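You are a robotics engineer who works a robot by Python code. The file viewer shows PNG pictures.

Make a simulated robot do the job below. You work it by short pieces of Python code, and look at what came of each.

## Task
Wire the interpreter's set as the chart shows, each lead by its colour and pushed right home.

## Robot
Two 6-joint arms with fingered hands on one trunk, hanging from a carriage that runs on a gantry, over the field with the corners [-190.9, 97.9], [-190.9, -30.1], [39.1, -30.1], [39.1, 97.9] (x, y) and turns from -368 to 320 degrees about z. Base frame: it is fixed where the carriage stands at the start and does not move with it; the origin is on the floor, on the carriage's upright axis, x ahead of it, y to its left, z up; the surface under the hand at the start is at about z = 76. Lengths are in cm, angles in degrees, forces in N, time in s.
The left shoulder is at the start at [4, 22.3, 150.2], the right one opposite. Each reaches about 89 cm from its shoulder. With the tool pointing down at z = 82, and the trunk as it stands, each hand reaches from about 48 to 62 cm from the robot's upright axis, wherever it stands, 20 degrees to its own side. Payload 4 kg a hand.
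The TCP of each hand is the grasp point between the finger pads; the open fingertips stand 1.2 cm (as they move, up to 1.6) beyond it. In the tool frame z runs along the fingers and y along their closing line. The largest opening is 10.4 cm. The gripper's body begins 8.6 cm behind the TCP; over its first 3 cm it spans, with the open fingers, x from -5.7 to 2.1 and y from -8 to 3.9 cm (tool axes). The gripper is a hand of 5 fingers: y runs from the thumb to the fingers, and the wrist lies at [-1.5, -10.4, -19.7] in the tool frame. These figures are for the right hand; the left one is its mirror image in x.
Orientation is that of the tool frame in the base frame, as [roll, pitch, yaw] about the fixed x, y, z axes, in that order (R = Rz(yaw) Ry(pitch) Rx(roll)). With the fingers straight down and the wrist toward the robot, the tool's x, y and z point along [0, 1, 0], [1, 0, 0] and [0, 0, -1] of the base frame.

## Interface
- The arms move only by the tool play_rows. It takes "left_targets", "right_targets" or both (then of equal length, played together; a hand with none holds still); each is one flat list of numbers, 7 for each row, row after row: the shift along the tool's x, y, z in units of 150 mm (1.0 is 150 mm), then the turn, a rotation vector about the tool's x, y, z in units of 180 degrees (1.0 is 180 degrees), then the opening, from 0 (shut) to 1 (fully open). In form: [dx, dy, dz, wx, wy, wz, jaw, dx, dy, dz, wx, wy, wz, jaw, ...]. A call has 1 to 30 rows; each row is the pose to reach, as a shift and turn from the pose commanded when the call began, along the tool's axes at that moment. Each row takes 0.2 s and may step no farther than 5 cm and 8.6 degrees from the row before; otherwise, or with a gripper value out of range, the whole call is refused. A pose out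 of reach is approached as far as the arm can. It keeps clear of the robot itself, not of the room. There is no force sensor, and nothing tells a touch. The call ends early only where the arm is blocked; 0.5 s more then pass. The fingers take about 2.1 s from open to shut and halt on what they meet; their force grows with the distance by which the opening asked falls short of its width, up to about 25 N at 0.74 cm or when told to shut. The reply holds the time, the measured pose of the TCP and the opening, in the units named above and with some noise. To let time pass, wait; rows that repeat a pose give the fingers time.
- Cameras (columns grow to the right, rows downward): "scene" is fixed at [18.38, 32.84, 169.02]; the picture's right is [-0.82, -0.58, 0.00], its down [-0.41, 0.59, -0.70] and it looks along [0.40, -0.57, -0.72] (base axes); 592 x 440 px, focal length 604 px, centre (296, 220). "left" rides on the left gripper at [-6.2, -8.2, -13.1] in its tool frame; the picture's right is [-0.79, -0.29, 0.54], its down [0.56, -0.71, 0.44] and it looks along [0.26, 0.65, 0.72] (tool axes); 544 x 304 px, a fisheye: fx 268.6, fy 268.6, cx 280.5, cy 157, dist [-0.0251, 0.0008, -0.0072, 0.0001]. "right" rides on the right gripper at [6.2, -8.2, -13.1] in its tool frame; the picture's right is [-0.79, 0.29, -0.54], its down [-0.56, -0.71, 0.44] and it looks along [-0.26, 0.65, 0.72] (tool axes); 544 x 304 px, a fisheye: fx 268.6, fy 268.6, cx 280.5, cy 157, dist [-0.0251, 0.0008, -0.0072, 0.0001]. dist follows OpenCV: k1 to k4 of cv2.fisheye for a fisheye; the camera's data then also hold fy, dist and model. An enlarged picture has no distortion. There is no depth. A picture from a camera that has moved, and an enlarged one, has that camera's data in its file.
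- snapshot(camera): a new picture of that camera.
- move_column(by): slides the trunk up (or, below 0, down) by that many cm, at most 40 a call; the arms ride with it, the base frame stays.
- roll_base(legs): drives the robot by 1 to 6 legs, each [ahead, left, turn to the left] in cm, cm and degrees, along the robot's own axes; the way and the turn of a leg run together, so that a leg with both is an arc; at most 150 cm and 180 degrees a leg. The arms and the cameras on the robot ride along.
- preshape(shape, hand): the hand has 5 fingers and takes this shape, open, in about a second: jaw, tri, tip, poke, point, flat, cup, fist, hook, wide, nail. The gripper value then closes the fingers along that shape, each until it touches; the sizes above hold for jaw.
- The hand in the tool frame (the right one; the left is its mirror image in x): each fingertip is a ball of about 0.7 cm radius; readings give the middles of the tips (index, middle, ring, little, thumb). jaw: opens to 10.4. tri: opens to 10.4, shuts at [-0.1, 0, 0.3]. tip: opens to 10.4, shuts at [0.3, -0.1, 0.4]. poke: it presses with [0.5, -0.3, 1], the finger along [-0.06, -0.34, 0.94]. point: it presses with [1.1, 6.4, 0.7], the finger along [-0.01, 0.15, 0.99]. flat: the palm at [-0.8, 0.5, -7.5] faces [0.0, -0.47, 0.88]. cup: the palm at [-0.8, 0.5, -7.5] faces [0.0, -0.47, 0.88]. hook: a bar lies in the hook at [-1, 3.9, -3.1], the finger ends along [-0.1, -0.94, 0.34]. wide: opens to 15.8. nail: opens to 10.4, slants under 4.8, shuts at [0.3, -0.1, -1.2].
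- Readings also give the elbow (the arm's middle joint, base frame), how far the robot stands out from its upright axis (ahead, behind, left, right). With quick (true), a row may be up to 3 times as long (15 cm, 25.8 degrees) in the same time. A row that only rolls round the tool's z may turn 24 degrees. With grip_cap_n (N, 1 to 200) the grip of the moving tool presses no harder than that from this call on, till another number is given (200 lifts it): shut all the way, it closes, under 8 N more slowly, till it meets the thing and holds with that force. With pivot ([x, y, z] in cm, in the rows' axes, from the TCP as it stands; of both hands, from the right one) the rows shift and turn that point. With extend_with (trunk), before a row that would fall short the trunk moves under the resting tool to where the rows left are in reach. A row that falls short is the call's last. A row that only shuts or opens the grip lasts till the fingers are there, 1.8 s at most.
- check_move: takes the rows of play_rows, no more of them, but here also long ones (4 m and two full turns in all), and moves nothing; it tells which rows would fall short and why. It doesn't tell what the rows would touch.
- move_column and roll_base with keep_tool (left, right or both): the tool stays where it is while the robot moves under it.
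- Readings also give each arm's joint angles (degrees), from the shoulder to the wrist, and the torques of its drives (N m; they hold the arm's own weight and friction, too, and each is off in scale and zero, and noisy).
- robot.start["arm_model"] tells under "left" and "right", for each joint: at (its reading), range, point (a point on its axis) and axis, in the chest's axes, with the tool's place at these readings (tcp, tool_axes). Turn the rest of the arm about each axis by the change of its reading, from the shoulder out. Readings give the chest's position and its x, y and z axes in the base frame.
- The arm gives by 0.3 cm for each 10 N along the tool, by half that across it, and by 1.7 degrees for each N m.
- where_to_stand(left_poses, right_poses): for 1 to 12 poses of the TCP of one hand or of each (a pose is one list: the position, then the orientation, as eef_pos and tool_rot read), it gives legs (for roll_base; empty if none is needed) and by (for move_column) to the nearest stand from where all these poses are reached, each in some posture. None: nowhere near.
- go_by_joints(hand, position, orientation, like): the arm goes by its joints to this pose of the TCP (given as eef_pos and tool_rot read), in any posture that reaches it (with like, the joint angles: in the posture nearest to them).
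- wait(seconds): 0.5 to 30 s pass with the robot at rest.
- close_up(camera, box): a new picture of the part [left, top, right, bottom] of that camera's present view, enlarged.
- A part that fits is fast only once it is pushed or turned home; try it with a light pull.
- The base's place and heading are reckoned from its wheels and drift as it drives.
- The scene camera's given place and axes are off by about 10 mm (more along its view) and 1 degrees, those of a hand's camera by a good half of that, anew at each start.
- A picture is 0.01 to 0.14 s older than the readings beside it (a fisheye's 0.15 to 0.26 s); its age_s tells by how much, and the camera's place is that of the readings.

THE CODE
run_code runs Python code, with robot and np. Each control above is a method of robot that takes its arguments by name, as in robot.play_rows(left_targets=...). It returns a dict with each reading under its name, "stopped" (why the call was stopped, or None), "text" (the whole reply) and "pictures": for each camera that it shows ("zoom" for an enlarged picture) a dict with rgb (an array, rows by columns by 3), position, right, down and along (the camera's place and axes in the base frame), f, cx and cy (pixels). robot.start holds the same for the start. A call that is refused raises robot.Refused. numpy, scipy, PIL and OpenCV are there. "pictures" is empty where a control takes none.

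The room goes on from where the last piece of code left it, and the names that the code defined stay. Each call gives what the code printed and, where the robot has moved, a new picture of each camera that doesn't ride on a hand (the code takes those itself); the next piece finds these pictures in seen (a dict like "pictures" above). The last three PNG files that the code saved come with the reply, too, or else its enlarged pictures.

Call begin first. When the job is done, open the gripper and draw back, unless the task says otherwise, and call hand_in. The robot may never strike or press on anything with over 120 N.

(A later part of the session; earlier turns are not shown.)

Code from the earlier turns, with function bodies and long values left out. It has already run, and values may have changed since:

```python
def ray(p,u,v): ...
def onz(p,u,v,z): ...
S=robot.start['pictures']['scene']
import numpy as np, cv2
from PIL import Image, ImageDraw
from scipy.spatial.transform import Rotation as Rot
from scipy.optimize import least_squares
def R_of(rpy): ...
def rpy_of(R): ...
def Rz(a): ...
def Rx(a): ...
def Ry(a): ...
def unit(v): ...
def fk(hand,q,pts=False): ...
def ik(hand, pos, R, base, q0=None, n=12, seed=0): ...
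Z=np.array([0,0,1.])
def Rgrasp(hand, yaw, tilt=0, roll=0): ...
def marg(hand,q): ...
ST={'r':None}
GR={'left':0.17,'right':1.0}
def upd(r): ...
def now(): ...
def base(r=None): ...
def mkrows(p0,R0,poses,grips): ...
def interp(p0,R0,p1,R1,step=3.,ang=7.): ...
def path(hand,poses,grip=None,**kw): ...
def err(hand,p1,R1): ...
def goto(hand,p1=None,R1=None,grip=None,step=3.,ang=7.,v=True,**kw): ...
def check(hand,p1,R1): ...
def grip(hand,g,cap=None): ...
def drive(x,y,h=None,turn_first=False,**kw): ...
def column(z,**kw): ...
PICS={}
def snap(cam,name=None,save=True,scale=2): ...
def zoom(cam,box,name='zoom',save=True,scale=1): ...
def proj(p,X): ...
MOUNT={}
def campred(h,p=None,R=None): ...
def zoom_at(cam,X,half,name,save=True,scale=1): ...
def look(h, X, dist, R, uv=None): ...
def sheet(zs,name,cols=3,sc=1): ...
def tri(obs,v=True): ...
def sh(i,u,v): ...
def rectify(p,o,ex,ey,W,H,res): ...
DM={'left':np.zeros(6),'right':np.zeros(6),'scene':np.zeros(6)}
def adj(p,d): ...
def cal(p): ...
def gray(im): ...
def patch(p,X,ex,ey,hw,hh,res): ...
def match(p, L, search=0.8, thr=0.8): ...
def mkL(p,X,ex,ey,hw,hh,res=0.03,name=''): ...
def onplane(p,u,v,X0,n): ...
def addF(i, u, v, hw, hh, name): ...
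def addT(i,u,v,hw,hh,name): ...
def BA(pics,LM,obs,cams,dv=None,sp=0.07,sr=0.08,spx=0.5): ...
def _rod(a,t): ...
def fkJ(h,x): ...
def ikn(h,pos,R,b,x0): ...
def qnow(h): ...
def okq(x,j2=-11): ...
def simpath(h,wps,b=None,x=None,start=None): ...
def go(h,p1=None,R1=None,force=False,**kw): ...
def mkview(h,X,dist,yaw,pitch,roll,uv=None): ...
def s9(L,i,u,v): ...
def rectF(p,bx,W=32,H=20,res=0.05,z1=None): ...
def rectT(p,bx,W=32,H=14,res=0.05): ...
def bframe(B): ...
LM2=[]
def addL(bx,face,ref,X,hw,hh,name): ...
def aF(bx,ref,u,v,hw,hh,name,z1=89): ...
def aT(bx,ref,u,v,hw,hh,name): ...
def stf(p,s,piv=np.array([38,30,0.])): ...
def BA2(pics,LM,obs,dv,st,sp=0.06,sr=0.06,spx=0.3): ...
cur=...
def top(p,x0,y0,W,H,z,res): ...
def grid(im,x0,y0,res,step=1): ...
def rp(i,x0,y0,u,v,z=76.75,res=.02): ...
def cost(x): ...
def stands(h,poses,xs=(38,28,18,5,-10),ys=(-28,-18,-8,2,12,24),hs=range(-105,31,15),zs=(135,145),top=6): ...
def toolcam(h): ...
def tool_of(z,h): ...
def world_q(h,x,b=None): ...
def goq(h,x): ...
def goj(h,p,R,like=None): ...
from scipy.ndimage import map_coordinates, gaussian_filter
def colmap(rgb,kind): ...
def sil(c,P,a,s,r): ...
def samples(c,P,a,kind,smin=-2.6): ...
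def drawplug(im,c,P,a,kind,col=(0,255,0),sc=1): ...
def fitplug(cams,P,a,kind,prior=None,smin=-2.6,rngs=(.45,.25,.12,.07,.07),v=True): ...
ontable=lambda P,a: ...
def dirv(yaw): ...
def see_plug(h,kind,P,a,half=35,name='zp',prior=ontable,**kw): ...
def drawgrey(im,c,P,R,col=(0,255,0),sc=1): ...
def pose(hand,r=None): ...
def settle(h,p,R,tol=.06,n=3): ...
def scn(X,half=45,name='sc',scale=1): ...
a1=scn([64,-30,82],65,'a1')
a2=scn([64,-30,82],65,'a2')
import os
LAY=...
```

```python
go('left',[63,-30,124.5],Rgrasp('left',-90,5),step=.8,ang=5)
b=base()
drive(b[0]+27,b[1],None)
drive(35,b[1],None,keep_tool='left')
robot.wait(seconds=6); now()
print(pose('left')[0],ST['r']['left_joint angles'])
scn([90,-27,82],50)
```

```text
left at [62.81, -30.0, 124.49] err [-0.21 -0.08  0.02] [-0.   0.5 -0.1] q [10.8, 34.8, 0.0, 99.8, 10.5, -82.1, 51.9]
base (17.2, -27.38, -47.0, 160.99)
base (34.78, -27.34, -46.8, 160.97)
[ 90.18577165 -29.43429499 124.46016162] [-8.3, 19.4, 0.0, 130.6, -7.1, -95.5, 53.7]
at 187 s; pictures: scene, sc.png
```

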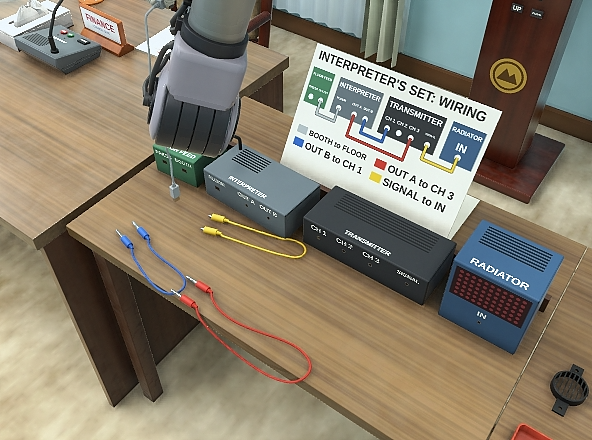

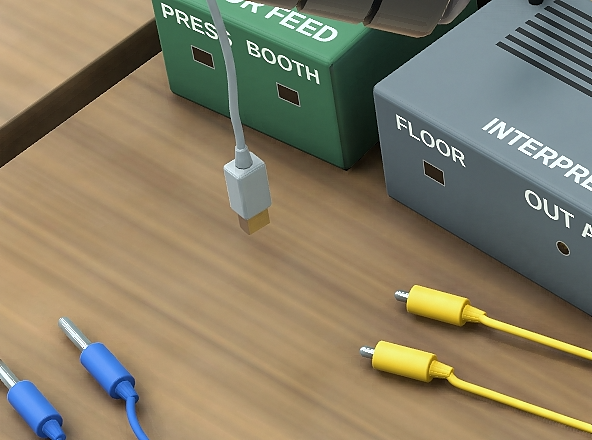

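```python
def getobs(p,LMs,search,thr=.8):
    out=[]
    for L in LMs:
        if search>.5 and (L['name'].startswith('g') or L['name'].startswith('CH') and search>2.5): continue
        m=match(p,L,search,thr)
        if m is not None: out.append((L,m[0]))
    return out
zs=[zoom('scene',b_,f's{i}',save=False) for i,b_ in enumerate([[145,115,255,200],[200,160,310,245],[295,205,405,290],[360,235,470,320],[430,235,560,345]])]
for srch in (2.5,.4,.2):
    ob=[getobs(cal(z),LM2,srch,.85) for z in zs]
    f=lambda d: np.r_[np.concatenate([(proj(adj(z,d),np.array([L['X'] for L,_ in o]))-np.array([u for _,u in o])).ravel() for z,o in zip(zs,ob) if o]),d/10]
    s=least_squares(f,DM['scene'],loss='cauchy',f_scale=3 if srch>1 else .5); DM['scene']=s.x; print([len(o) for o in ob],s.x.round(2),np.median(np.abs(s.fun)).round(2))
def scn(X,half=45,name='sc',scale=1,save=True):
    u,v=proj(adj(S,DM['scene']),X)[0]; return zoom('scene',[u-half,v-half*.74,u+half,v+half*.74],name,save,scale)
ims=[]
for i in range(3):
    z=scn([91,-26,82],50,f'd{i}',save=False); ims.append(z['rgb'][120:320,190:400]); robot.wait(seconds=.5)
sheet(ims,'sc',3)
z=snap('left')
```

```text
[12, 11, 9, 5, 5] [-0.43  0.24 -0.85  0.06 -0.29 -0.78] 0.06
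[14, 12, 9, 10, 10] [-0.38  0.24 -0.84  0.06 -0.32 -0.77] 0.05
[14, 12, 9, 10, 10] [-0.38  0.24 -0.84  0.06 -0.32 -0.77] 0.05
at 188 s; pictures: scene, sc.png, left.png
```

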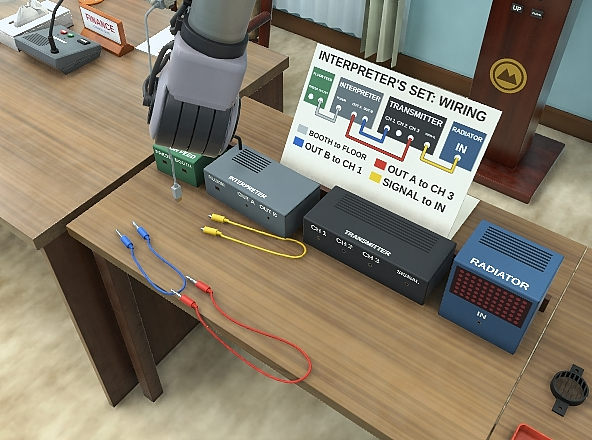

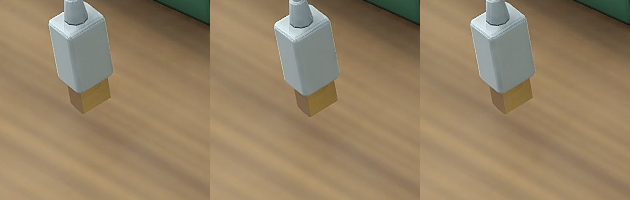

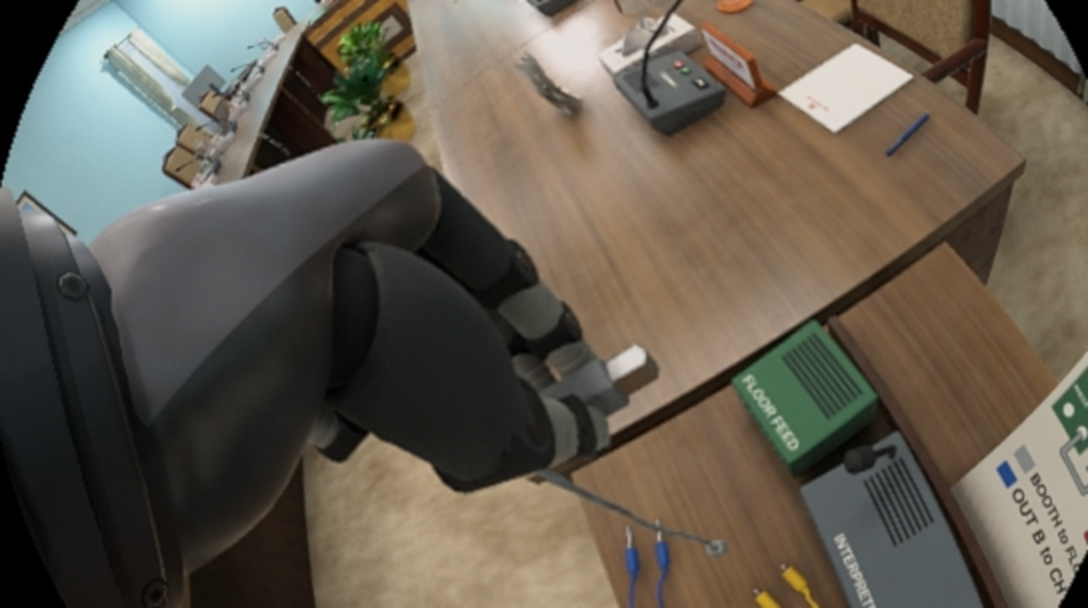

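```python
Xb=tri([(cal(PICS['d2']),272,168),(cal(PICS['left']),715/2,548/2)])
p,R=pose('left'); off=Xb-p; print('offset',off.round(1))
ztd=76+2.6-off[2]; print('touch-down hand z',ztd)
hx,hy=91-off[0],-28-off[1]
go('left',[hx,hy,ztd+.6],Rgrasp('left',-90,5),step=.5); robot.wait(seconds=1.5); now()
go('left',[hx+.5,hy,ztd-.4],Rgrasp('left',-90,5),step=.4)
a1=scn([93,-28,78],45,'a1',save=False)
go('left',[hx+5,hy,ztd-2],Rgrasp('left',-90,5),step=.6)
go('left',[hx+7,hy,ztd-6],Rgrasp('left',-90,5),step=.6)
a2=scn([93,-28,78],45,'a2',save=False)
sheet([a1,a2],'sc',2)
```

```text
[ 90.74 -25.14  85.21] res px [[1.6, 0.2], [-0.2, -0.1]]
offset [  0.6   4.3 -39.3]
touch-down hand z 117.85035598186957
left at [90.61, -32.41, 118.48] err [0.21 0.09 0.04] [0.2 0.1 0.1] q [-7.1, 9.5, 0.0, 119.0, -15.5, -84.1, 49.7]
left at [90.74, -32.52, 117.39] err [-0.28 -0.11 -0.  ] [-0.2 -0.2 -0.4] q [-7.7, 9.4, 0.0, 117.4, -15.4, -81.4, 50.1]
left at [95.78, -32.35, 115.67] err [ 0.16 -0.06 -0.1 ] [-0.1 -0.1  0.1] q [-3.4, 15.6, 0.0, 108.4, -10.1, -77.4, 53.2]
left at [97.4, -32.22, 111.75] err [-0.11  0.13 -0.08] [0.2 0.1 0.1] q [-2.2, 15.7, 0.0, 99.5, -10.2, -70.1, 54.1]
at 200 s; pictures: scene, sc.png
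```

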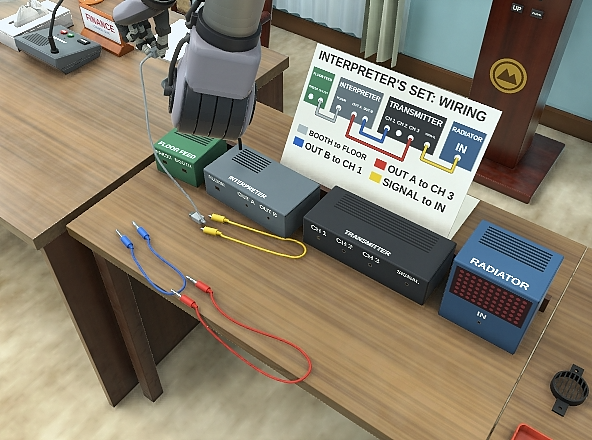

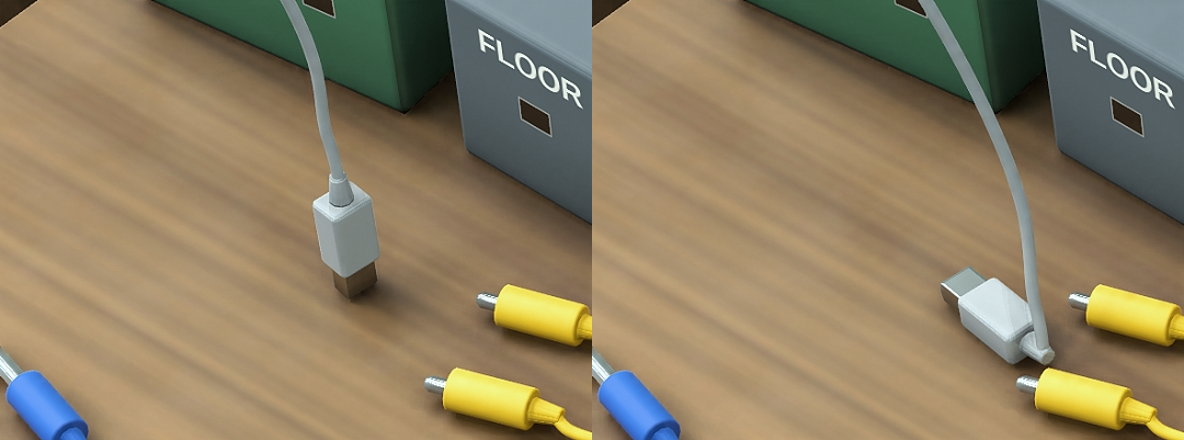

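```python
R9=Rgrasp('left',-90,5)
go('left',[hx+1,hy,ztd-1],R9,step=.7); go('left',[hx,hy,ztd+.5],R9,step=.4); robot.wait(seconds=3); now()
a0=scn([93,-28,78],45,'a0',save=False)
go('left',[hx+2,hy,ztd-.2],R9,step=.4)
go('left',[hx+9,hy,ztd-1.3],R9,step=.6)
a1=scn([93,-28,78],45,'a1',save=False)
go('left',[hx+12,hy,ztd-4.5],R9,step=.5)
a2=scn([93,-28,78],45,'a2',save=False)
sheet([a0,a1,a2],'sc',3,.8)
```

```text
left at [91.53, -32.43, 117.0] err [ 0.21 -0.03  0.09] [0.2 0.1 0.2] q [-6.8, 10.4, 0.0, 115.7, -14.8, -81.3, 50.9]
left at [90.36, -32.18, 118.41] err [-0.08  0.11 -0.03] [-0.2 -0.2 -0.4] q [-8.0, 9.4, 0.0, 119.5, -15.5, -83.2, 49.7]
left at [92.3, -32.39, 117.62] err [-0.04 -0.04 -0.07] [-0.2 -0.1  0.1] q [-6.1, 11.9, 0.0, 115.8, -13.4, -81.9, 51.4]
left at [99.4, -32.55, 116.69] err [-0.17 -0.13  0.05] [0.2 0.2 0.1] q [1.4, 19.3, 0.0, 103.8, -6.0, -77.8, 52.6]
left at [102.48, -32.31, 113.39] err [-0.03  0.08 -0.05] [0.2 0.1 0.2] q [4.3, 20.4, 0.0, 93.5, -4.8, -70.1, 52.5]
at 218 s; pictures: scene, sc.png
```

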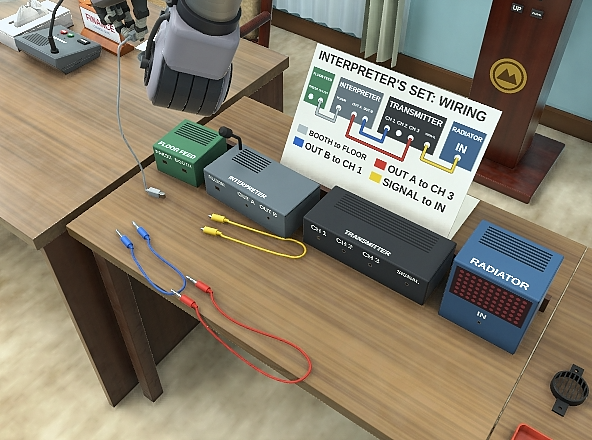

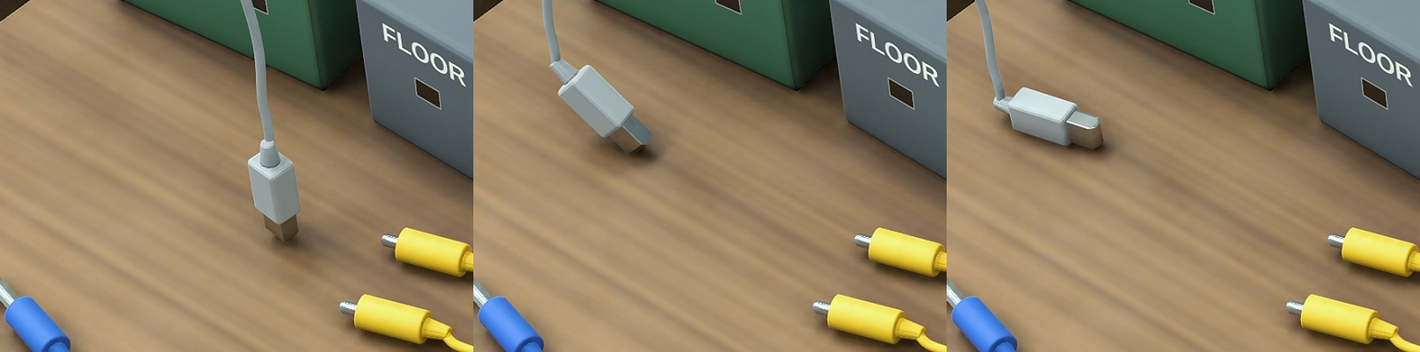

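```python
go('left',[hx+9,hy,ztd-1.3],R9,step=.6); go('left',[hx+7,hy,ztd+.8],R9,step=.4); go('left',[hx-1,hy,ztd+.8],R9,step=.4);robot.wait(seconds=4); now()
a0=scn([93,-28,78],45,'a0',save=False)
b0=zoom_at('left',[90,-28,79],25,'b0',save=False)
go('left',[hx+3,hy,ztd-.3],R9,step=.4)
a1=scn([93,-28,78],45,'a1',save=False)
b1=zoom_at('left',[92,-28,79],25,'b1',save=False)
sheet([a0,a1,b0,b1],'sc',2,.8)
```

```text
left at [99.62, -32.19, 116.62] err [0.15 0.07 0.09] [-0.3 -0.2 -0.3] q [0.8, 20.3, 0.0, 104.0, -5.1, -76.6, 53.0]
left at [97.31, -32.34, 118.63] err [ 0.02 -0.03  0.01] [ 0.2 -0.   0.1] q [-0.2, 18.7, 0.0, 109.7, -6.8, -81.9, 52.5]
left at [89.4, -32.31, 118.57] err [-0.01 -0.03  0.02] [ 0.1 -0.   0.1] q [-8.1, 7.4, 0.0, 120.6, -17.4, -84.4, 48.7]
left at [93.55, -32.19, 117.51] err [-0.13 -0.03  0.01] [0.2 0.  0.2] q [-4.8, 13.4, 0.0, 114.1, -12.0, -81.8, 51.8]
at 234 s; pictures: scene, sc.png
```

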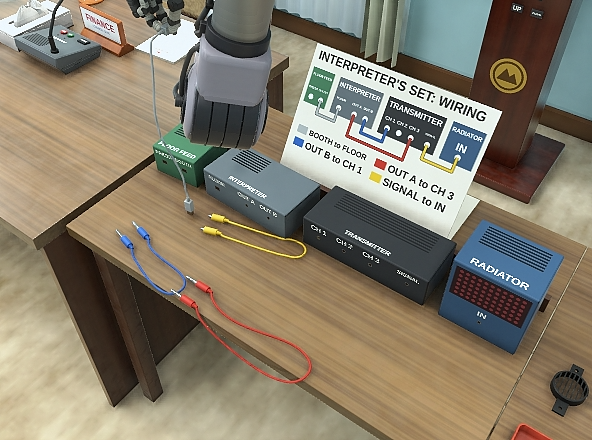

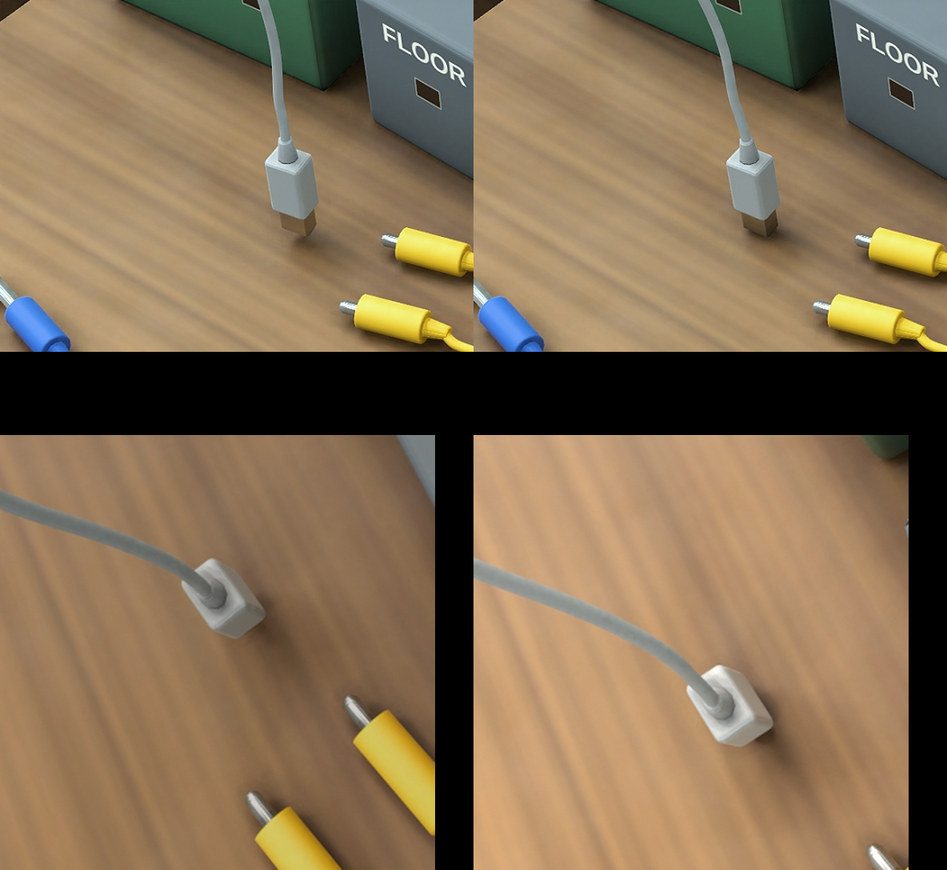

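```python
go('left',[hx+1,hy+5,ztd-.5],R9,step=.4)
a0=scn([93,-26,78],45,'a0',save=False)
go('left',[hx+1,hy+9,ztd-2],R9,step=.4)
a1=scn([93,-26,78],45,'a1',save=False)
go('left',[hx+1.5,hy+10,ztd-5],R9,step=.4)
a2=scn([93,-26,78],45,'a2',save=False)
sheet([a0,a1,a2],'sc',3,.8)
```

```text
left at [91.62, -27.4, 117.26] err [ 0.12  0.06 -0.09] [-0.7  0.1 -0.3] q [-16.2, 23.2, 0.0, 121.4, -5.8, -78.8, 60.0]
left at [91.49, -23.3, 116.15] err [ 0.01 -0.19  0.02] [-0.  -0.  -0.4] q [-24.7, 32.3, 0.0, 121.7, -2.8, -72.6, 68.6]
left at [91.93, -22.26, 112.93] err [-0.05  0.12  0.14] [-0.  -0.1  0.2] q [-25.9, 31.4, 0.0, 116.6, -4.2, -66.8, 69.5]
at 242 s; pictures: scene, sc.png
```

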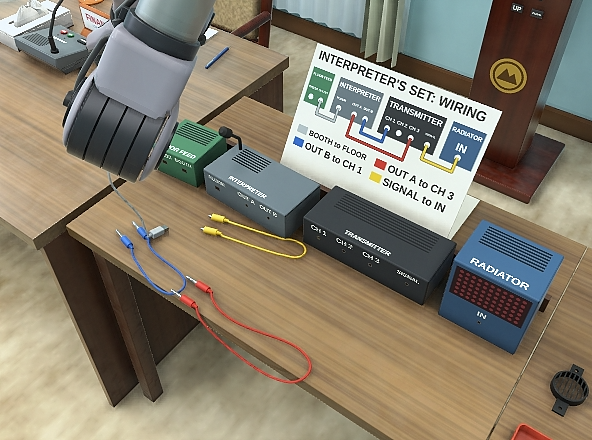

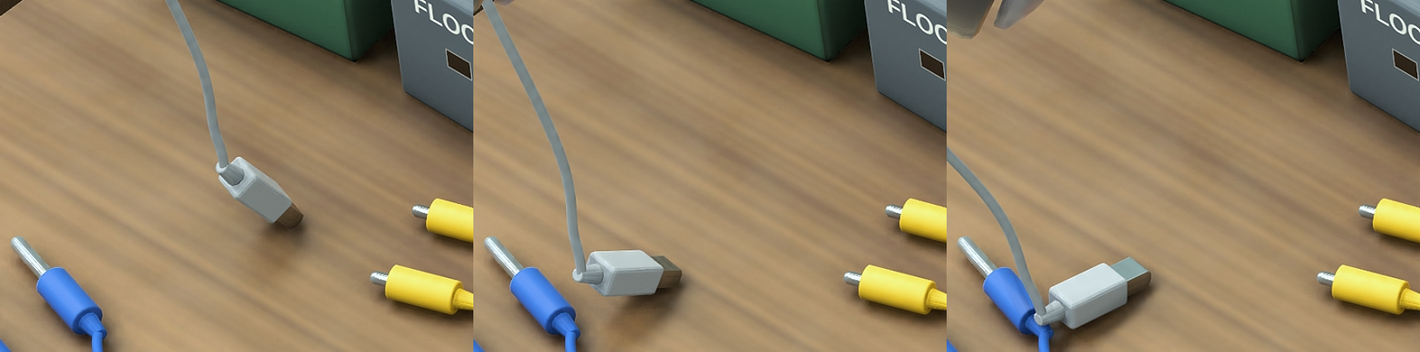

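```python
go('left',[97,-28,109],R9,step=1); go('left',[99,-28,105],R9,step=1)
column(144,keep_tool='left')
W=[([104,-26,99],R9),([106,-19,93],R9),([107.5,-20,89],R9),([105,-27,84],R9)]
print(simpath('left',W+[([103,-27,77.4],R9)]))
for p,R in W: go('left',p,R,step=1.5)
scn([98,-22,78],70)
z=snap('left')
```

```text
left at [97.05, -28.09, 108.82] err [ 0.16 -0.01 -0.17] [ 0.1 -0.   0.2] q [-8.5, 20.5, 0.0, 98.4, -7.5, -63.3, 58.3]
left at [98.91, -27.83, 105.1] err [-0.24  0.19  0.04] [0. 0. 0.] q [-5.6, 19.7, 0.0, 88.3, -8.2, -55.8, 58.3]
base (34.79, -27.34, -46.8, 144.09)
(True, array([  8.98016403,  17.08332163,  48.5253457 , -14.1835245 ,
       -29.6881753 ,  60.70491217]))
left at [103.91, -26.12, 99.03] err [-0.02 -0.07  0.1 ] [0.  0.2 0.1] q [-3.4, 34.1, 0.0, 100.3, 6.6, -69.7, 58.0]
left at [106.19, -19.03, 92.98] err [ 0.29  0.13 -0.04] [0.  0.1 0.1] q [-9.4, 39.8, 0.0, 88.5, 11.3, -52.8, 59.6]
left at [107.53, -20.05, 89.02] err [-0.02  0.02  0.01] [ 0.2 -0.2 -0.4] q [-2.6, 33.6, 0.0, 77.2, 7.9, -47.3, 53.7]
left at [104.92, -27.04, 84.25] err [-0.02  0.09  0.1 ] [-0.1  0.   0.1] q [4.7, 21.3, 0.0, 67.1, -5.1, -43.7, 55.0]
at 256 s; pictures: scene, sc.png, left.png
```

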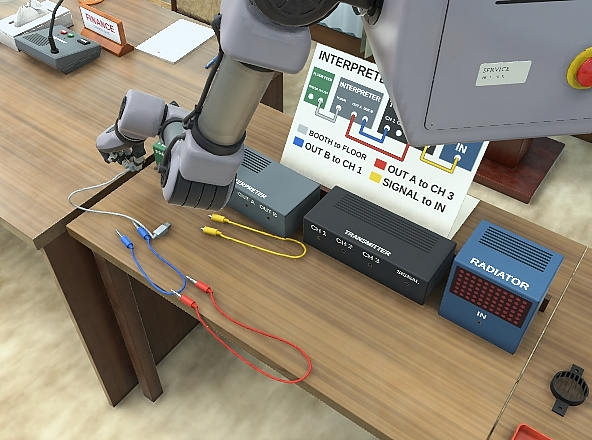

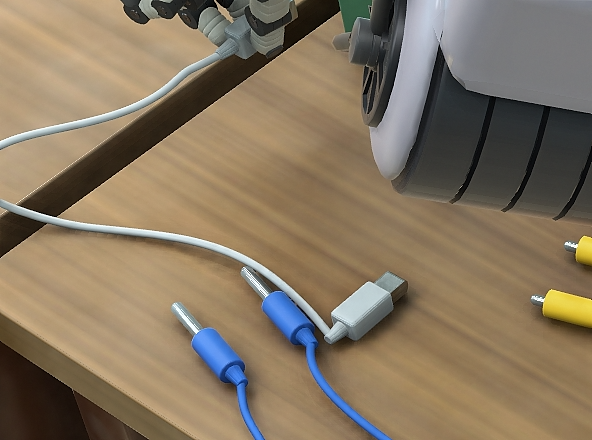

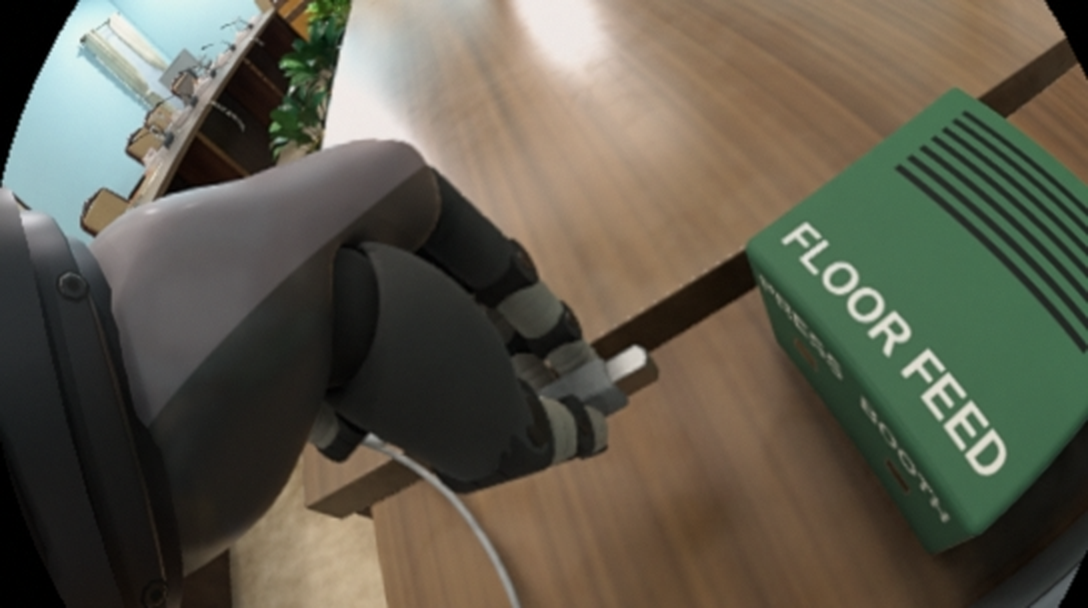

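```python
pd=np.array([101.5,-26.5,77.45])
go('left',pd+[0,0,2.5],R9,step=1.5); go('left',pd,R9,step=.6)
r=grip('left',0.42); print(r['left_finger_gap'],r['left_fingertips'])
R0=Rgrasp('left',-90,0)
p,R=pose('left'); print(p)
z=cal(zoom_at('left',pd,45,'zp',save=False))
a=dirv(-90); Rg=np.c_[a,Z,np.cross(a,Z)]; Pg=np.array([p[0]-.1,p[1]-1.6,76.8])
Image.fromarray(drawgrey(z['rgb'],z,Pg,Rg)).save('zp.png')
scn([98,-22,78],70)
```

```text
left at [101.45, -26.65, 79.8] err [-0.18 -0.27 -0.07] [-0.2 -0.   0.1] q [2.0, 17.8, 0.0, 62.8, -11.8, -37.3, 60.0]
left at [101.4, -26.48, 77.57] err [-0.03  0.02  0.06] [-0.2  0.   0.2] q [4.5, 16.9, 0.0, 54.7, -14.4, -31.7, 61.9]
4.36 [[-0.89, 2.93, 0.41], [1.1, 2.94, 0.4], [2.57, -0.6, -5.62], [4.2, -0.91, -6.2], [0.05, -3.0, 0.29]]
[101.48849767 -26.48427954  77.54953623]
at 260 s; pictures: scene, zp.png, sc.png
```

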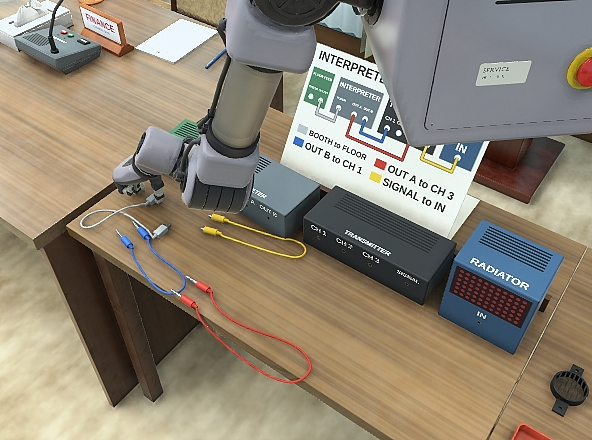

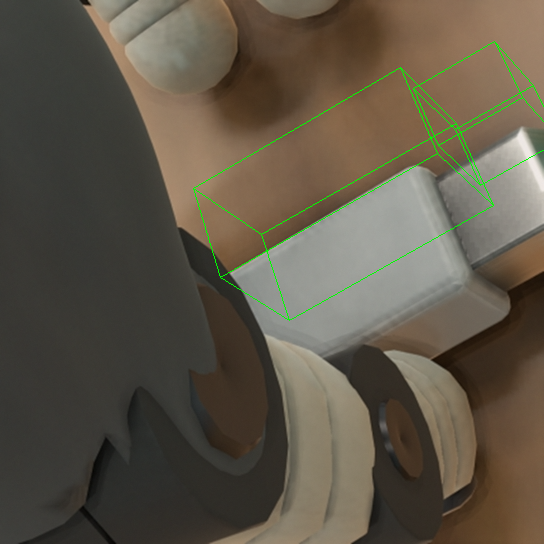

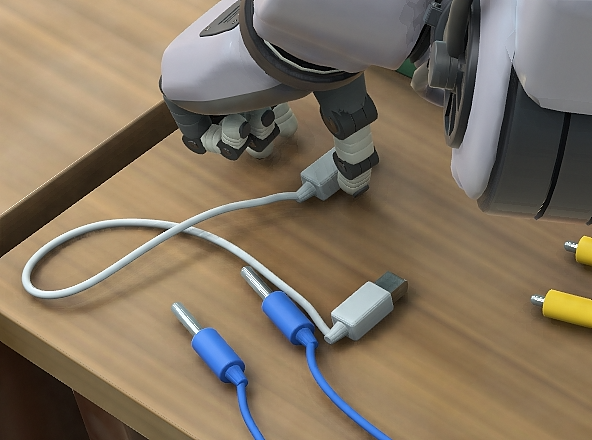

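```python
go('left',pd+[0,0,4],R9,step=1.5); grip('left',.3)
GD=np.array([.8,.6,2.8,.15,.6,.4,1.05])  # body w,t,L,r ; tongue w,t,straight length
def gsamples(c,P,R,D,smin=-2.6,sel=None):
    w,t,L,r,tw,tt,tl=D; o=R.T@(c['position']-P); out=[]
    sw=np.sign(o[1]); st=np.sign(o[2])
    def silc(w,t,r):
        cs=np.array([[w-r,t-r],[-(w-r),t-r],[-(w-r),-(t-r)],[w-r,-(t-r)]]); v=unit(o[1:]); m=np.array([-v[1],v[0]])
        ang=((cs-o[1:])@m)/(-(cs-o[1:])@v); res=[]
        for i,sg in((np.argmax(ang),1),(np.argmin(ang),-1)):
            vv=unit(o[1:]-cs[i]); n=sg*np.array([-vv[1],vv[0]]); res.append((cs[i]+r*n,n))
        return res
    for q,n in silc(w,t,r):
        for s in np.arange(-.25,smin,-.12): out.append((np.r_[s,q],np.r_[0,n],np.array([1.,0,0]),'b'))
    sc=silc(tw,tt,0)
    for q,n in sc:
        for s in np.linspace(.3,.95,7): out.append((np.r_[s,q],np.r_[0,n],np.array([1.,0,0]),'t'))
    if abs(o[1])>tw*3 and abs(o[2])>tt*3:
        for s in np.linspace(.3,.95,7): out.append((np.r_[s,sw*tw,st*tt],unit([0,sw,-st]),np.array([1.,0,0]),'t'))
    # end faces: silhouette edges
    for s0,sg in([(0,1)]+([(-L,-1)] if smin<-2 else [])):
        front=(o[0]-s0)*sg>0; k=-1 if front else 1
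        for ax,hw,ho,sv in((1,w,t,st),(2,t,w,sw)):
            oth=3-ax
            for u in np.linspace(-(hw-r-.05),hw-r-.05,6):
                X=np.zeros(3); X[0]=s0-sg*r; X[ax]=u; X[oth]=k*sv*(ho-r)
                v=o-X; v[ax]=0; v=unit(v); n=np.zeros(3); n[0]=v[oth]; n[oth]=-v[0]; n*=np.sign(n[0])*sg
                d=np.zeros(3); d[ax]=1
                if front and abs(u)<(tw if ax==1 else tt)+.1: continue
                out.append((X+r*n,n,d,'f'))
    return [(P+R@X,R@n,R@d,ty) for X,n,d,ty in out]
def fitgrey(cams,P,R,prior=None,smin=-2.6,rngs=(.25,.15,.08,.05,.05),dims=False,v=True):
    global GD
    P=np.array(P,float); D=GD.copy(); maps=[[gaussian_filter(np.log(c['rgb'][...,k]+12.),.9) for k in range(3)] for c in cams]
    for rg in rngs:
        E=[]
        for c,ch in zip(cams,maps):
            px=c['f']/((P-c['position'])@c['along']); ee=[]
            for j,(X,n,d,t) in enumerate(gsamples(c,P,R,D,smin)):
                u,u1,u2=proj(c,[X,X+.01*n,X+.01*d]); tt=unit(u2-u); nn=np.array([-tt[1],tt[0]])
                k=np.arange(-rg*px-1.5,rg*px+1.5,.25); pts=u+k[:,None]*nn
                if pts.min()<1 or pts[:,0].max()>ch[0].shape[1]-2 or pts[:,1].max()>ch[0].shape[0]-2: continue
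                pr=np.array([np.mean([map_coordinates(q,(pts+tt*o_*px*.03).T[::-1],order=1) for o_ in(-1,0,1)],0) for q in ch]); gr=np.gradient(pr,axis=1)*4
                g=np.sqrt((gr**2).sum(0)+6*((gr-gr.mean(0))**2).sum(0)); g=gaussian_filter(g,2)*np.exp(-(k/(rg*px*2+2))**2); i=np.argmax(g)
                if 1<i<len(k)-2 and g[i]>.025: ee.append((j,pts[i],nn,1/px))
            E.append(ee)
        ns=[len(gsamples(c,P,R,D,smin)) for c in cams]
        def un(x): return P+x[:3],R@Rot.from_rotvec(x[3:6]).as_matrix(),(D+x[6:] if dims else D)
        def f(x):
            Pn,Rn,Dn=un(x); out=[]
            for c,ee,n0 in zip(cams,E,ns):
                if not ee: continue
                sm=gsamples(c,Pn,Rn,Dn,smin)
                if len(sm)!=n0: out+=[5.]*len(ee); continue
                U=proj(c,np.array([sm[e[0]][0] for e in ee])); out+=[(U[i]-e[1])@e[2]*e[3]/.015 for i,e in enumerate(ee)]
            return np.r_[out,prior(Pn,Rn) if prior else [],x[:3]/1.,x[3:6]/.3,x[6:]/.05]
        s=least_squares(f,np.zeros(13 if dims else 6),loss='cauchy',f_scale=1.5); P,R,D=un(s.x)
    n=sum(len(e) for e in E); a=R[:,0]
    if dims: print('dims',D.round(3))
    if v: print('grey P',P.round(2),'yaw %.1f pitch %.1f roll %.1f'%(np.degrees(np.arctan2(a[1],a[0])),np.degrees(np.arcsin(a[2])),np.degrees(np.arcsin(R[2,1]))),'n',[len(e) for e in E],'med mm',(np.median(np.abs(s.fun[:n]))*.15).round(3))
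    return P,R
def drawgrey2(c,P,R,smin=-2.6):
    I=Image.fromarray(c['rgb']); d=ImageDraw.Draw(I)
    for X,n,dd,t in gsamples(c,P,R,GD,smin):
        u=proj(c,X)[0]; d.ellipse([u[0]-1,u[1]-1,u[0]+1,u[1]+1],fill=(0,255,0))
    return np.array(I)
a=dirv(-9); Rg=np.c_[a,Z,np.cross(a,Z)]
fitgrey([cur[i] for i in(14,16,15,12,20)],[69.25,-27.3,76.8],Rg,dims=True)
flat=lambda P,R:[(P[2]-76.6)/.01,R[2,0]/.003,R[2,1]/.003]
def Rflat(yaw): a=dirv(yaw); return np.c_[a,np.cross(Z,a),Z]
z=cal(zoom_at('left',[100.2,-27.5,76.6],35,'zp',save=False))
Pg,Rg=fitgrey([z],[100.15,-28.1,76.6],Rflat(-90),flat,smin=-1.9)
Image.fromarray(drawgrey2(z,Pg,Rg)).save('zp.png')
```

```text
left at [101.71, -26.41, 81.36] err [0.12 0.15 0.01] [ 0.2  0.3 -0.3] q [0.8, 18.9, 0.0, 67.4, -9.3, -40.9, 58.0]
dims [0.775 0.638 2.786 0.131 0.546 0.42  1.05 ]
grey P [ 69.21 -27.28  76.78] yaw -9.0 pitch -0.4 roll 89.4 n [73, 72, 83, 72, 73] med mm 0.077
grey P [100.32 -28.2   76.6 ] yaw -90.3 pitch -0.0 roll -0.1 n [40] med mm 0.159
at 262 s; pictures: scene, zp.png
```

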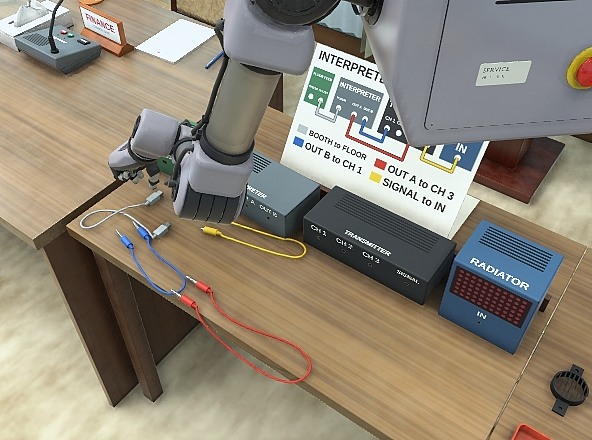

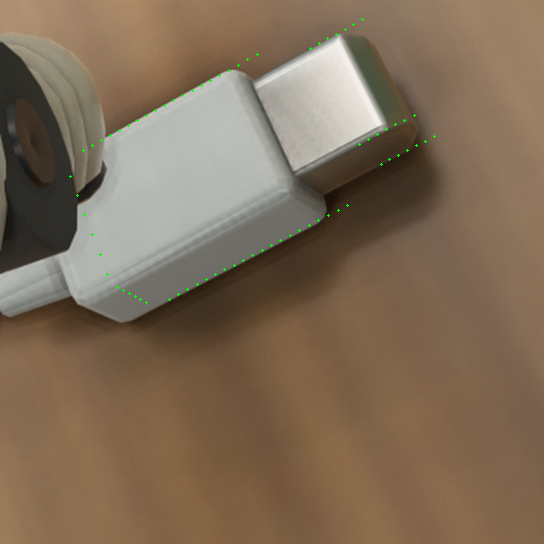

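```python
GD=np.array([.78,.63,2.8,.13,.56,.42,1.05])
flat=lambda P,R:[(P[2]-76.63)/.015,R[2,0]/.005,R[2,1]/.005]
Pg,Rg=fitgrey([z],[100.3,-27.7,76.63],Rflat(-90),flat,smin=-2.6)
zs_=cal(scn(Pg,22,'s_',save=False))
Pg2,Rg2=fitgrey([zs_],Pg,Rg,flat)
sheet([drawgrey2(z,Pg,Rg),drawgrey2(zs_,Pg2,Rg2)],'zp',2)
```

```text
grey P [100.12 -27.92  77.08] yaw -90.6 pitch 0.1 roll 1.0 n [65] med mm 0.043
grey P [100.36 -27.87  76.63] yaw -89.7 pitch 0.0 roll 3.0 n [73] med mm 0.042
at 262 s; pictures: zp.png
```

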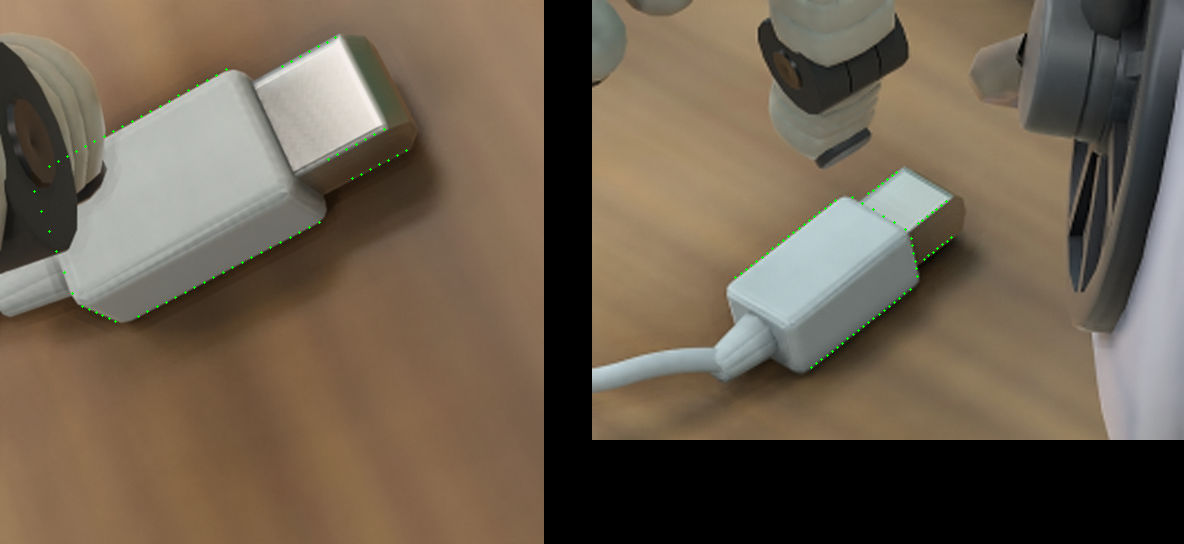

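```python
import inspect
def TM(h):
    t,Rm=MOUNT[h]; d=DM[h]; return t+Rm@d[:3],Rm@Rot.from_rotvec(np.radians(d[3:])).as_matrix()
def toolW(c):
    t,Rm=TM(c['cam']); R=np.c_[c['right'],c['down'],c['along']]@Rm.T; return c['position']-R@t,R
OFF=[np.zeros(3),0.]   # last drift of the base frame: W = Rz(a)(X-piv)+piv+t
PIV=np.array([70,-30,80.])
def toW(p):
    R=Rz(OFF[1]); q=dict(p); q['position']=R@(p['position']-PIV)+PIV+OFF[0]
    for k in('right','down','along'): q[k]=R@p[k]
    return q
def fromW(p,R): Q=Rz(-OFF[1]); return Q@(np.array(p)-PIV-OFF[0])+PIV,Q@R
def localize(zs,boxes=None,srch=(1.0,.2),v=True,setoff=True):
    LMs=[L for L in LM2 if boxes is None or L['box'] in boxes]; d=np.zeros(6); cs=[toW(cal(z)) for z in zs]
    for sr in srch:
        ob=[getobs(adj(c,d),LMs,sr,.85) for c in cs]
        if sum(len(o) for o in ob)<2: print('too few landmarks'); return None
        def f(x):
            e=np.concatenate([(proj(adj(c,x),np.array([L['X'] for L,_ in o]))-np.array([u for _,u in o])).ravel() for c,o in zip(cs,ob) if o])/(1. if sr>.5 else .25)
            e=np.sign(e)*np.sqrt(4*np.log1p(e*e/4)); c=adj(cs[0],x); rv=np.degrees(Rot.from_matrix(np.c_[c['right'],c['down'],c['along']]@np.c_[cs[0]['right'],cs[0]['down'],cs[0]['along']].T).as_rotvec())
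            return np.r_[e,(c['position']-cs[0]['position'])/[1,1,.1],rv/[.1,.1,1]]
        s=least_squares(f,d); d=s.x
    c=adj(cs[0],d); pw,Rw=toolW(c); pb,Rb=toolW(cal(zs[0]))
    ang=np.degrees(Rot.from_matrix(Rw@Rb.T).as_rotvec())
    if v: print('loc n',[len(o) for o in ob],'med px',(np.median(np.abs(s.fun[:-6]))*.25).round(2),'tool W',pw.round(2),'W-base',(pw-pb).round(2),ang.round(2))
    cams=[adj(c,d) for c in cs]
    if setoff: OFF[1]=ang[2]; OFF[0]=pw-(Rz(ang[2])@(pb-PIV)+PIV)
    return cams
def same(cw,z):
    q=dict(z)
    for k in('position','right','down','along'): q[k]=cw[k]
    return q
_gs=gsamples
def gsamples(c,P,R,D,smin=-2.6):
    out=_gs(c,P,R,D,smin); w,t,L,r,tw,tt,tl=D; o=R.T@(c['position']-P); st=np.sign(o[2])
    if abs(o[2])>2:
        for u in np.linspace(-tw+.12,tw-.12,6):
            out.append((P+R@[tl,u,st*tt],R[:,0],R[:,1],'e'))
            if o[0]>0.5: out.append((P+R@[0,u,st*tt],R[:,0],R[:,1],'e'))
    return out
def rob(e,c=1.5): e=np.asarray(e,float); return np.sign(e)*np.sqrt(c*c*np.log1p(e*e/c/c))
_ls=least_squares
def least_squares(f,x0,**kw):
    n=kw.pop('nprior',None); return _ls(f,x0,**kw)
# priors stay quadratic: pre-warp them against the Cauchy loss
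def hard(pr):
    def g(*a):
        e=np.clip(np.asarray(pr(*a),float),-1e9,1e9); return np.repeat(e/20,400)
    return g
flat=hard(lambda P,R:[(P[2]-76.63)/.015,R[2,0]/.005,R[2,1]/.005])
ontable=hard(lambda P,a:[(P[2]-76.7)/.01,a[2]/.003])
zw=zoom('left',[330,70,490,230],'zw')
cw=localize([zw])[0]
zz=same(cw,PICS['zp'])
Pg,Rg=fitgrey([zz,zs_],Pg2,Rg2,None,dims=True)
sheet([drawgrey2(zz,Pg,Rg),drawgrey2(zs_,Pg,Rg)],'zp',2)
```

```text
loc n [9] med px 0.14 tool W [101.69 -26.41  81.36] W-base [ 0.06 -0.06 -0.08] [ 0.01  0.01 -0.12]
dims [0.791 0.622 2.793 0.128 0.592 0.401 1.122]
grey P [100.32 -27.84  76.69] yaw -91.2 pitch 1.9 roll -0.1 n [78, 79] med mm 0.034
at 262 s; pictures: zw.png, zp.png
```

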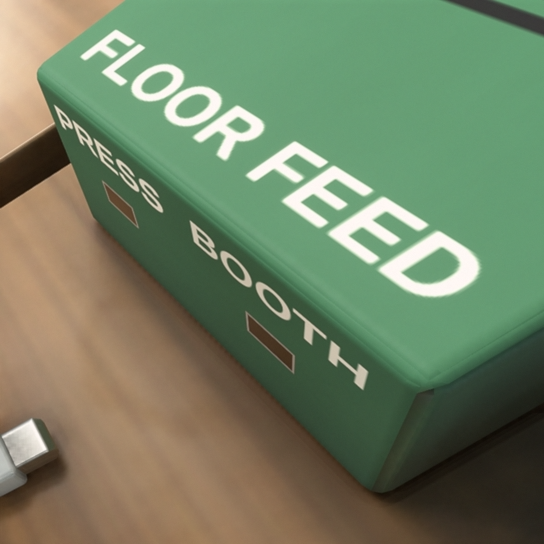

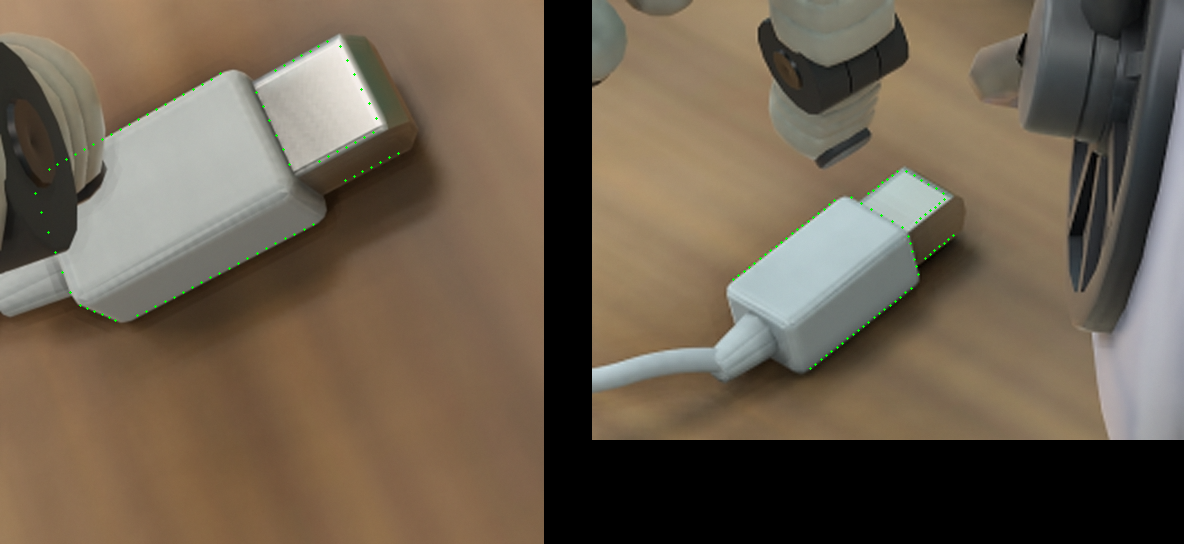

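```python
GD=np.array([.79,.625,2.8,.13,.59,.40,1.19])
LOCBOX={'left':[330,70,490,230],'right':[70,70,230,230]}
def vis(h,boxes=None,box=None,v=False,srch=(.6,.15)):
    z=zoom(h,box or LOCBOX[h],'zw',save=False); c=localize([z],boxes,srch,v=v)
    if c is None: raise RuntimeError('lost')
    return c[0]
def rel(h,dp,drot=(0,0,0),n=1,R=None,hold=0,**kw):
    # shift dp and turn drot (deg), both in world axes
    R=R if R is not None else Rz(OFF[1])@pose(h)[1]; rows=[]
    for k in list(range(1,n+1))+[n]*hold:
        rows+=list(R.T@np.array(dp,float)/15*k/n)+list(R.T@np.array(drot,float)/180*k/n)+[GR[h]]
    return upd(robot.play_rows(**{h+'_targets':[float(x) for x in rows]},**kw))
Rk=Rgrasp('left',-90.5,8); pk=np.array([100.33,-26.2,77.28])
go('left',pk+[0,0,3],Rk)
p0,R0=toolW(vis('left')); robot.wait(seconds=1); p1,_=toolW(vis('left')); print('drift after 1 s',(p1-p0).round(3)); p0=p1
for d in [(.1,0,0),(.1,0,0),(-.05,0,0),(-.05,0,0),(-.1,0,0),(0,0,.1),(0,0,.05),(0,0,-.05),(0,0,-.1),(0,-.5,0),(0,-.5,0),(0,1,0)]:
    rel('left',d); robot.wait(seconds=.5); p1,R1=toolW(vis('left')); print(d,(p1-p0).round(3),np.degrees(Rot.from_matrix(R1@R0.T).as_rotvec()).round(2),(pose('left')[0]-p1).round(2)); p0=p1;R0=R1
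```

```text
left at [100.35, -26.2, 80.2] err [ 0.02  0.04 -0.01] [ 0.1 -0.5  0.1] q [-1.6, 18.7, 0.0, 66.9, -9.6, -35.7, 60.9]
drift after 1 s [ 0.035 -0.038  0.006]
(0.1, 0, 0) [-0.005 -0.    -0.003] [-0.18 -0.04 -0.05] [-0.18  0.05  0.1 ]
(0.1, 0, 0) [ 0.142 -0.04  -0.008] [-0.09 -0.05  0.02] [-0.12 -0.08  0.09]
(-0.05, 0, 0) [-0.182  0.017 -0.004] [ 0.04  0.04 -0.  ] [-0.08  0.   -0.08]
(-0.05, 0, 0) [ 0.015 -0.007  0.017] [-0.    0.01 -0.02] [-0.08  0.01 -0.08]
(-0.1, 0, 0) [-0.091 -0.053 -0.01 ] [-0.03 -0.    0.  ] [-0.08  0.02 -0.03]
(0, 0, 0.1) [-0.005  0.004  0.095] [ 0.02 -0.02  0.02] [-0.14 -0.05  0.07]
(0, 0, 0.05) [-0.022  0.015  0.078] [ 0.02  0.02 -0.02] [-0.18 -0.05  0.02]
(0, 0, -0.05) [ 0.007  0.078 -0.075] [-0.    0.01 -0.01] [-0.18  0.07  0.03]
(0, 0, -0.1) [-0.001 -0.018 -0.097] [ 0.03 -0.05  0.04] [-0.14 -0.09  0.07]
(0, -0.5, 0) [ 0.005 -0.553  0.023] [-0.03  0.02  0.03] [-0.26  0.01 -0.07]
(0, -0.5, 0) [-0.025 -0.515 -0.007] [ 0.04 -0.03 -0.03] [-0.02 -0.01  0.05]
(0, 1, 0) [-0.025  1.05   0.002] [-0.1   0.01 -0.01] [-0.16 -0.02  0.15]
at 276 s; pictures: scene, 573_zoom.png, 578_zoom.png, 583_zoom.png
```

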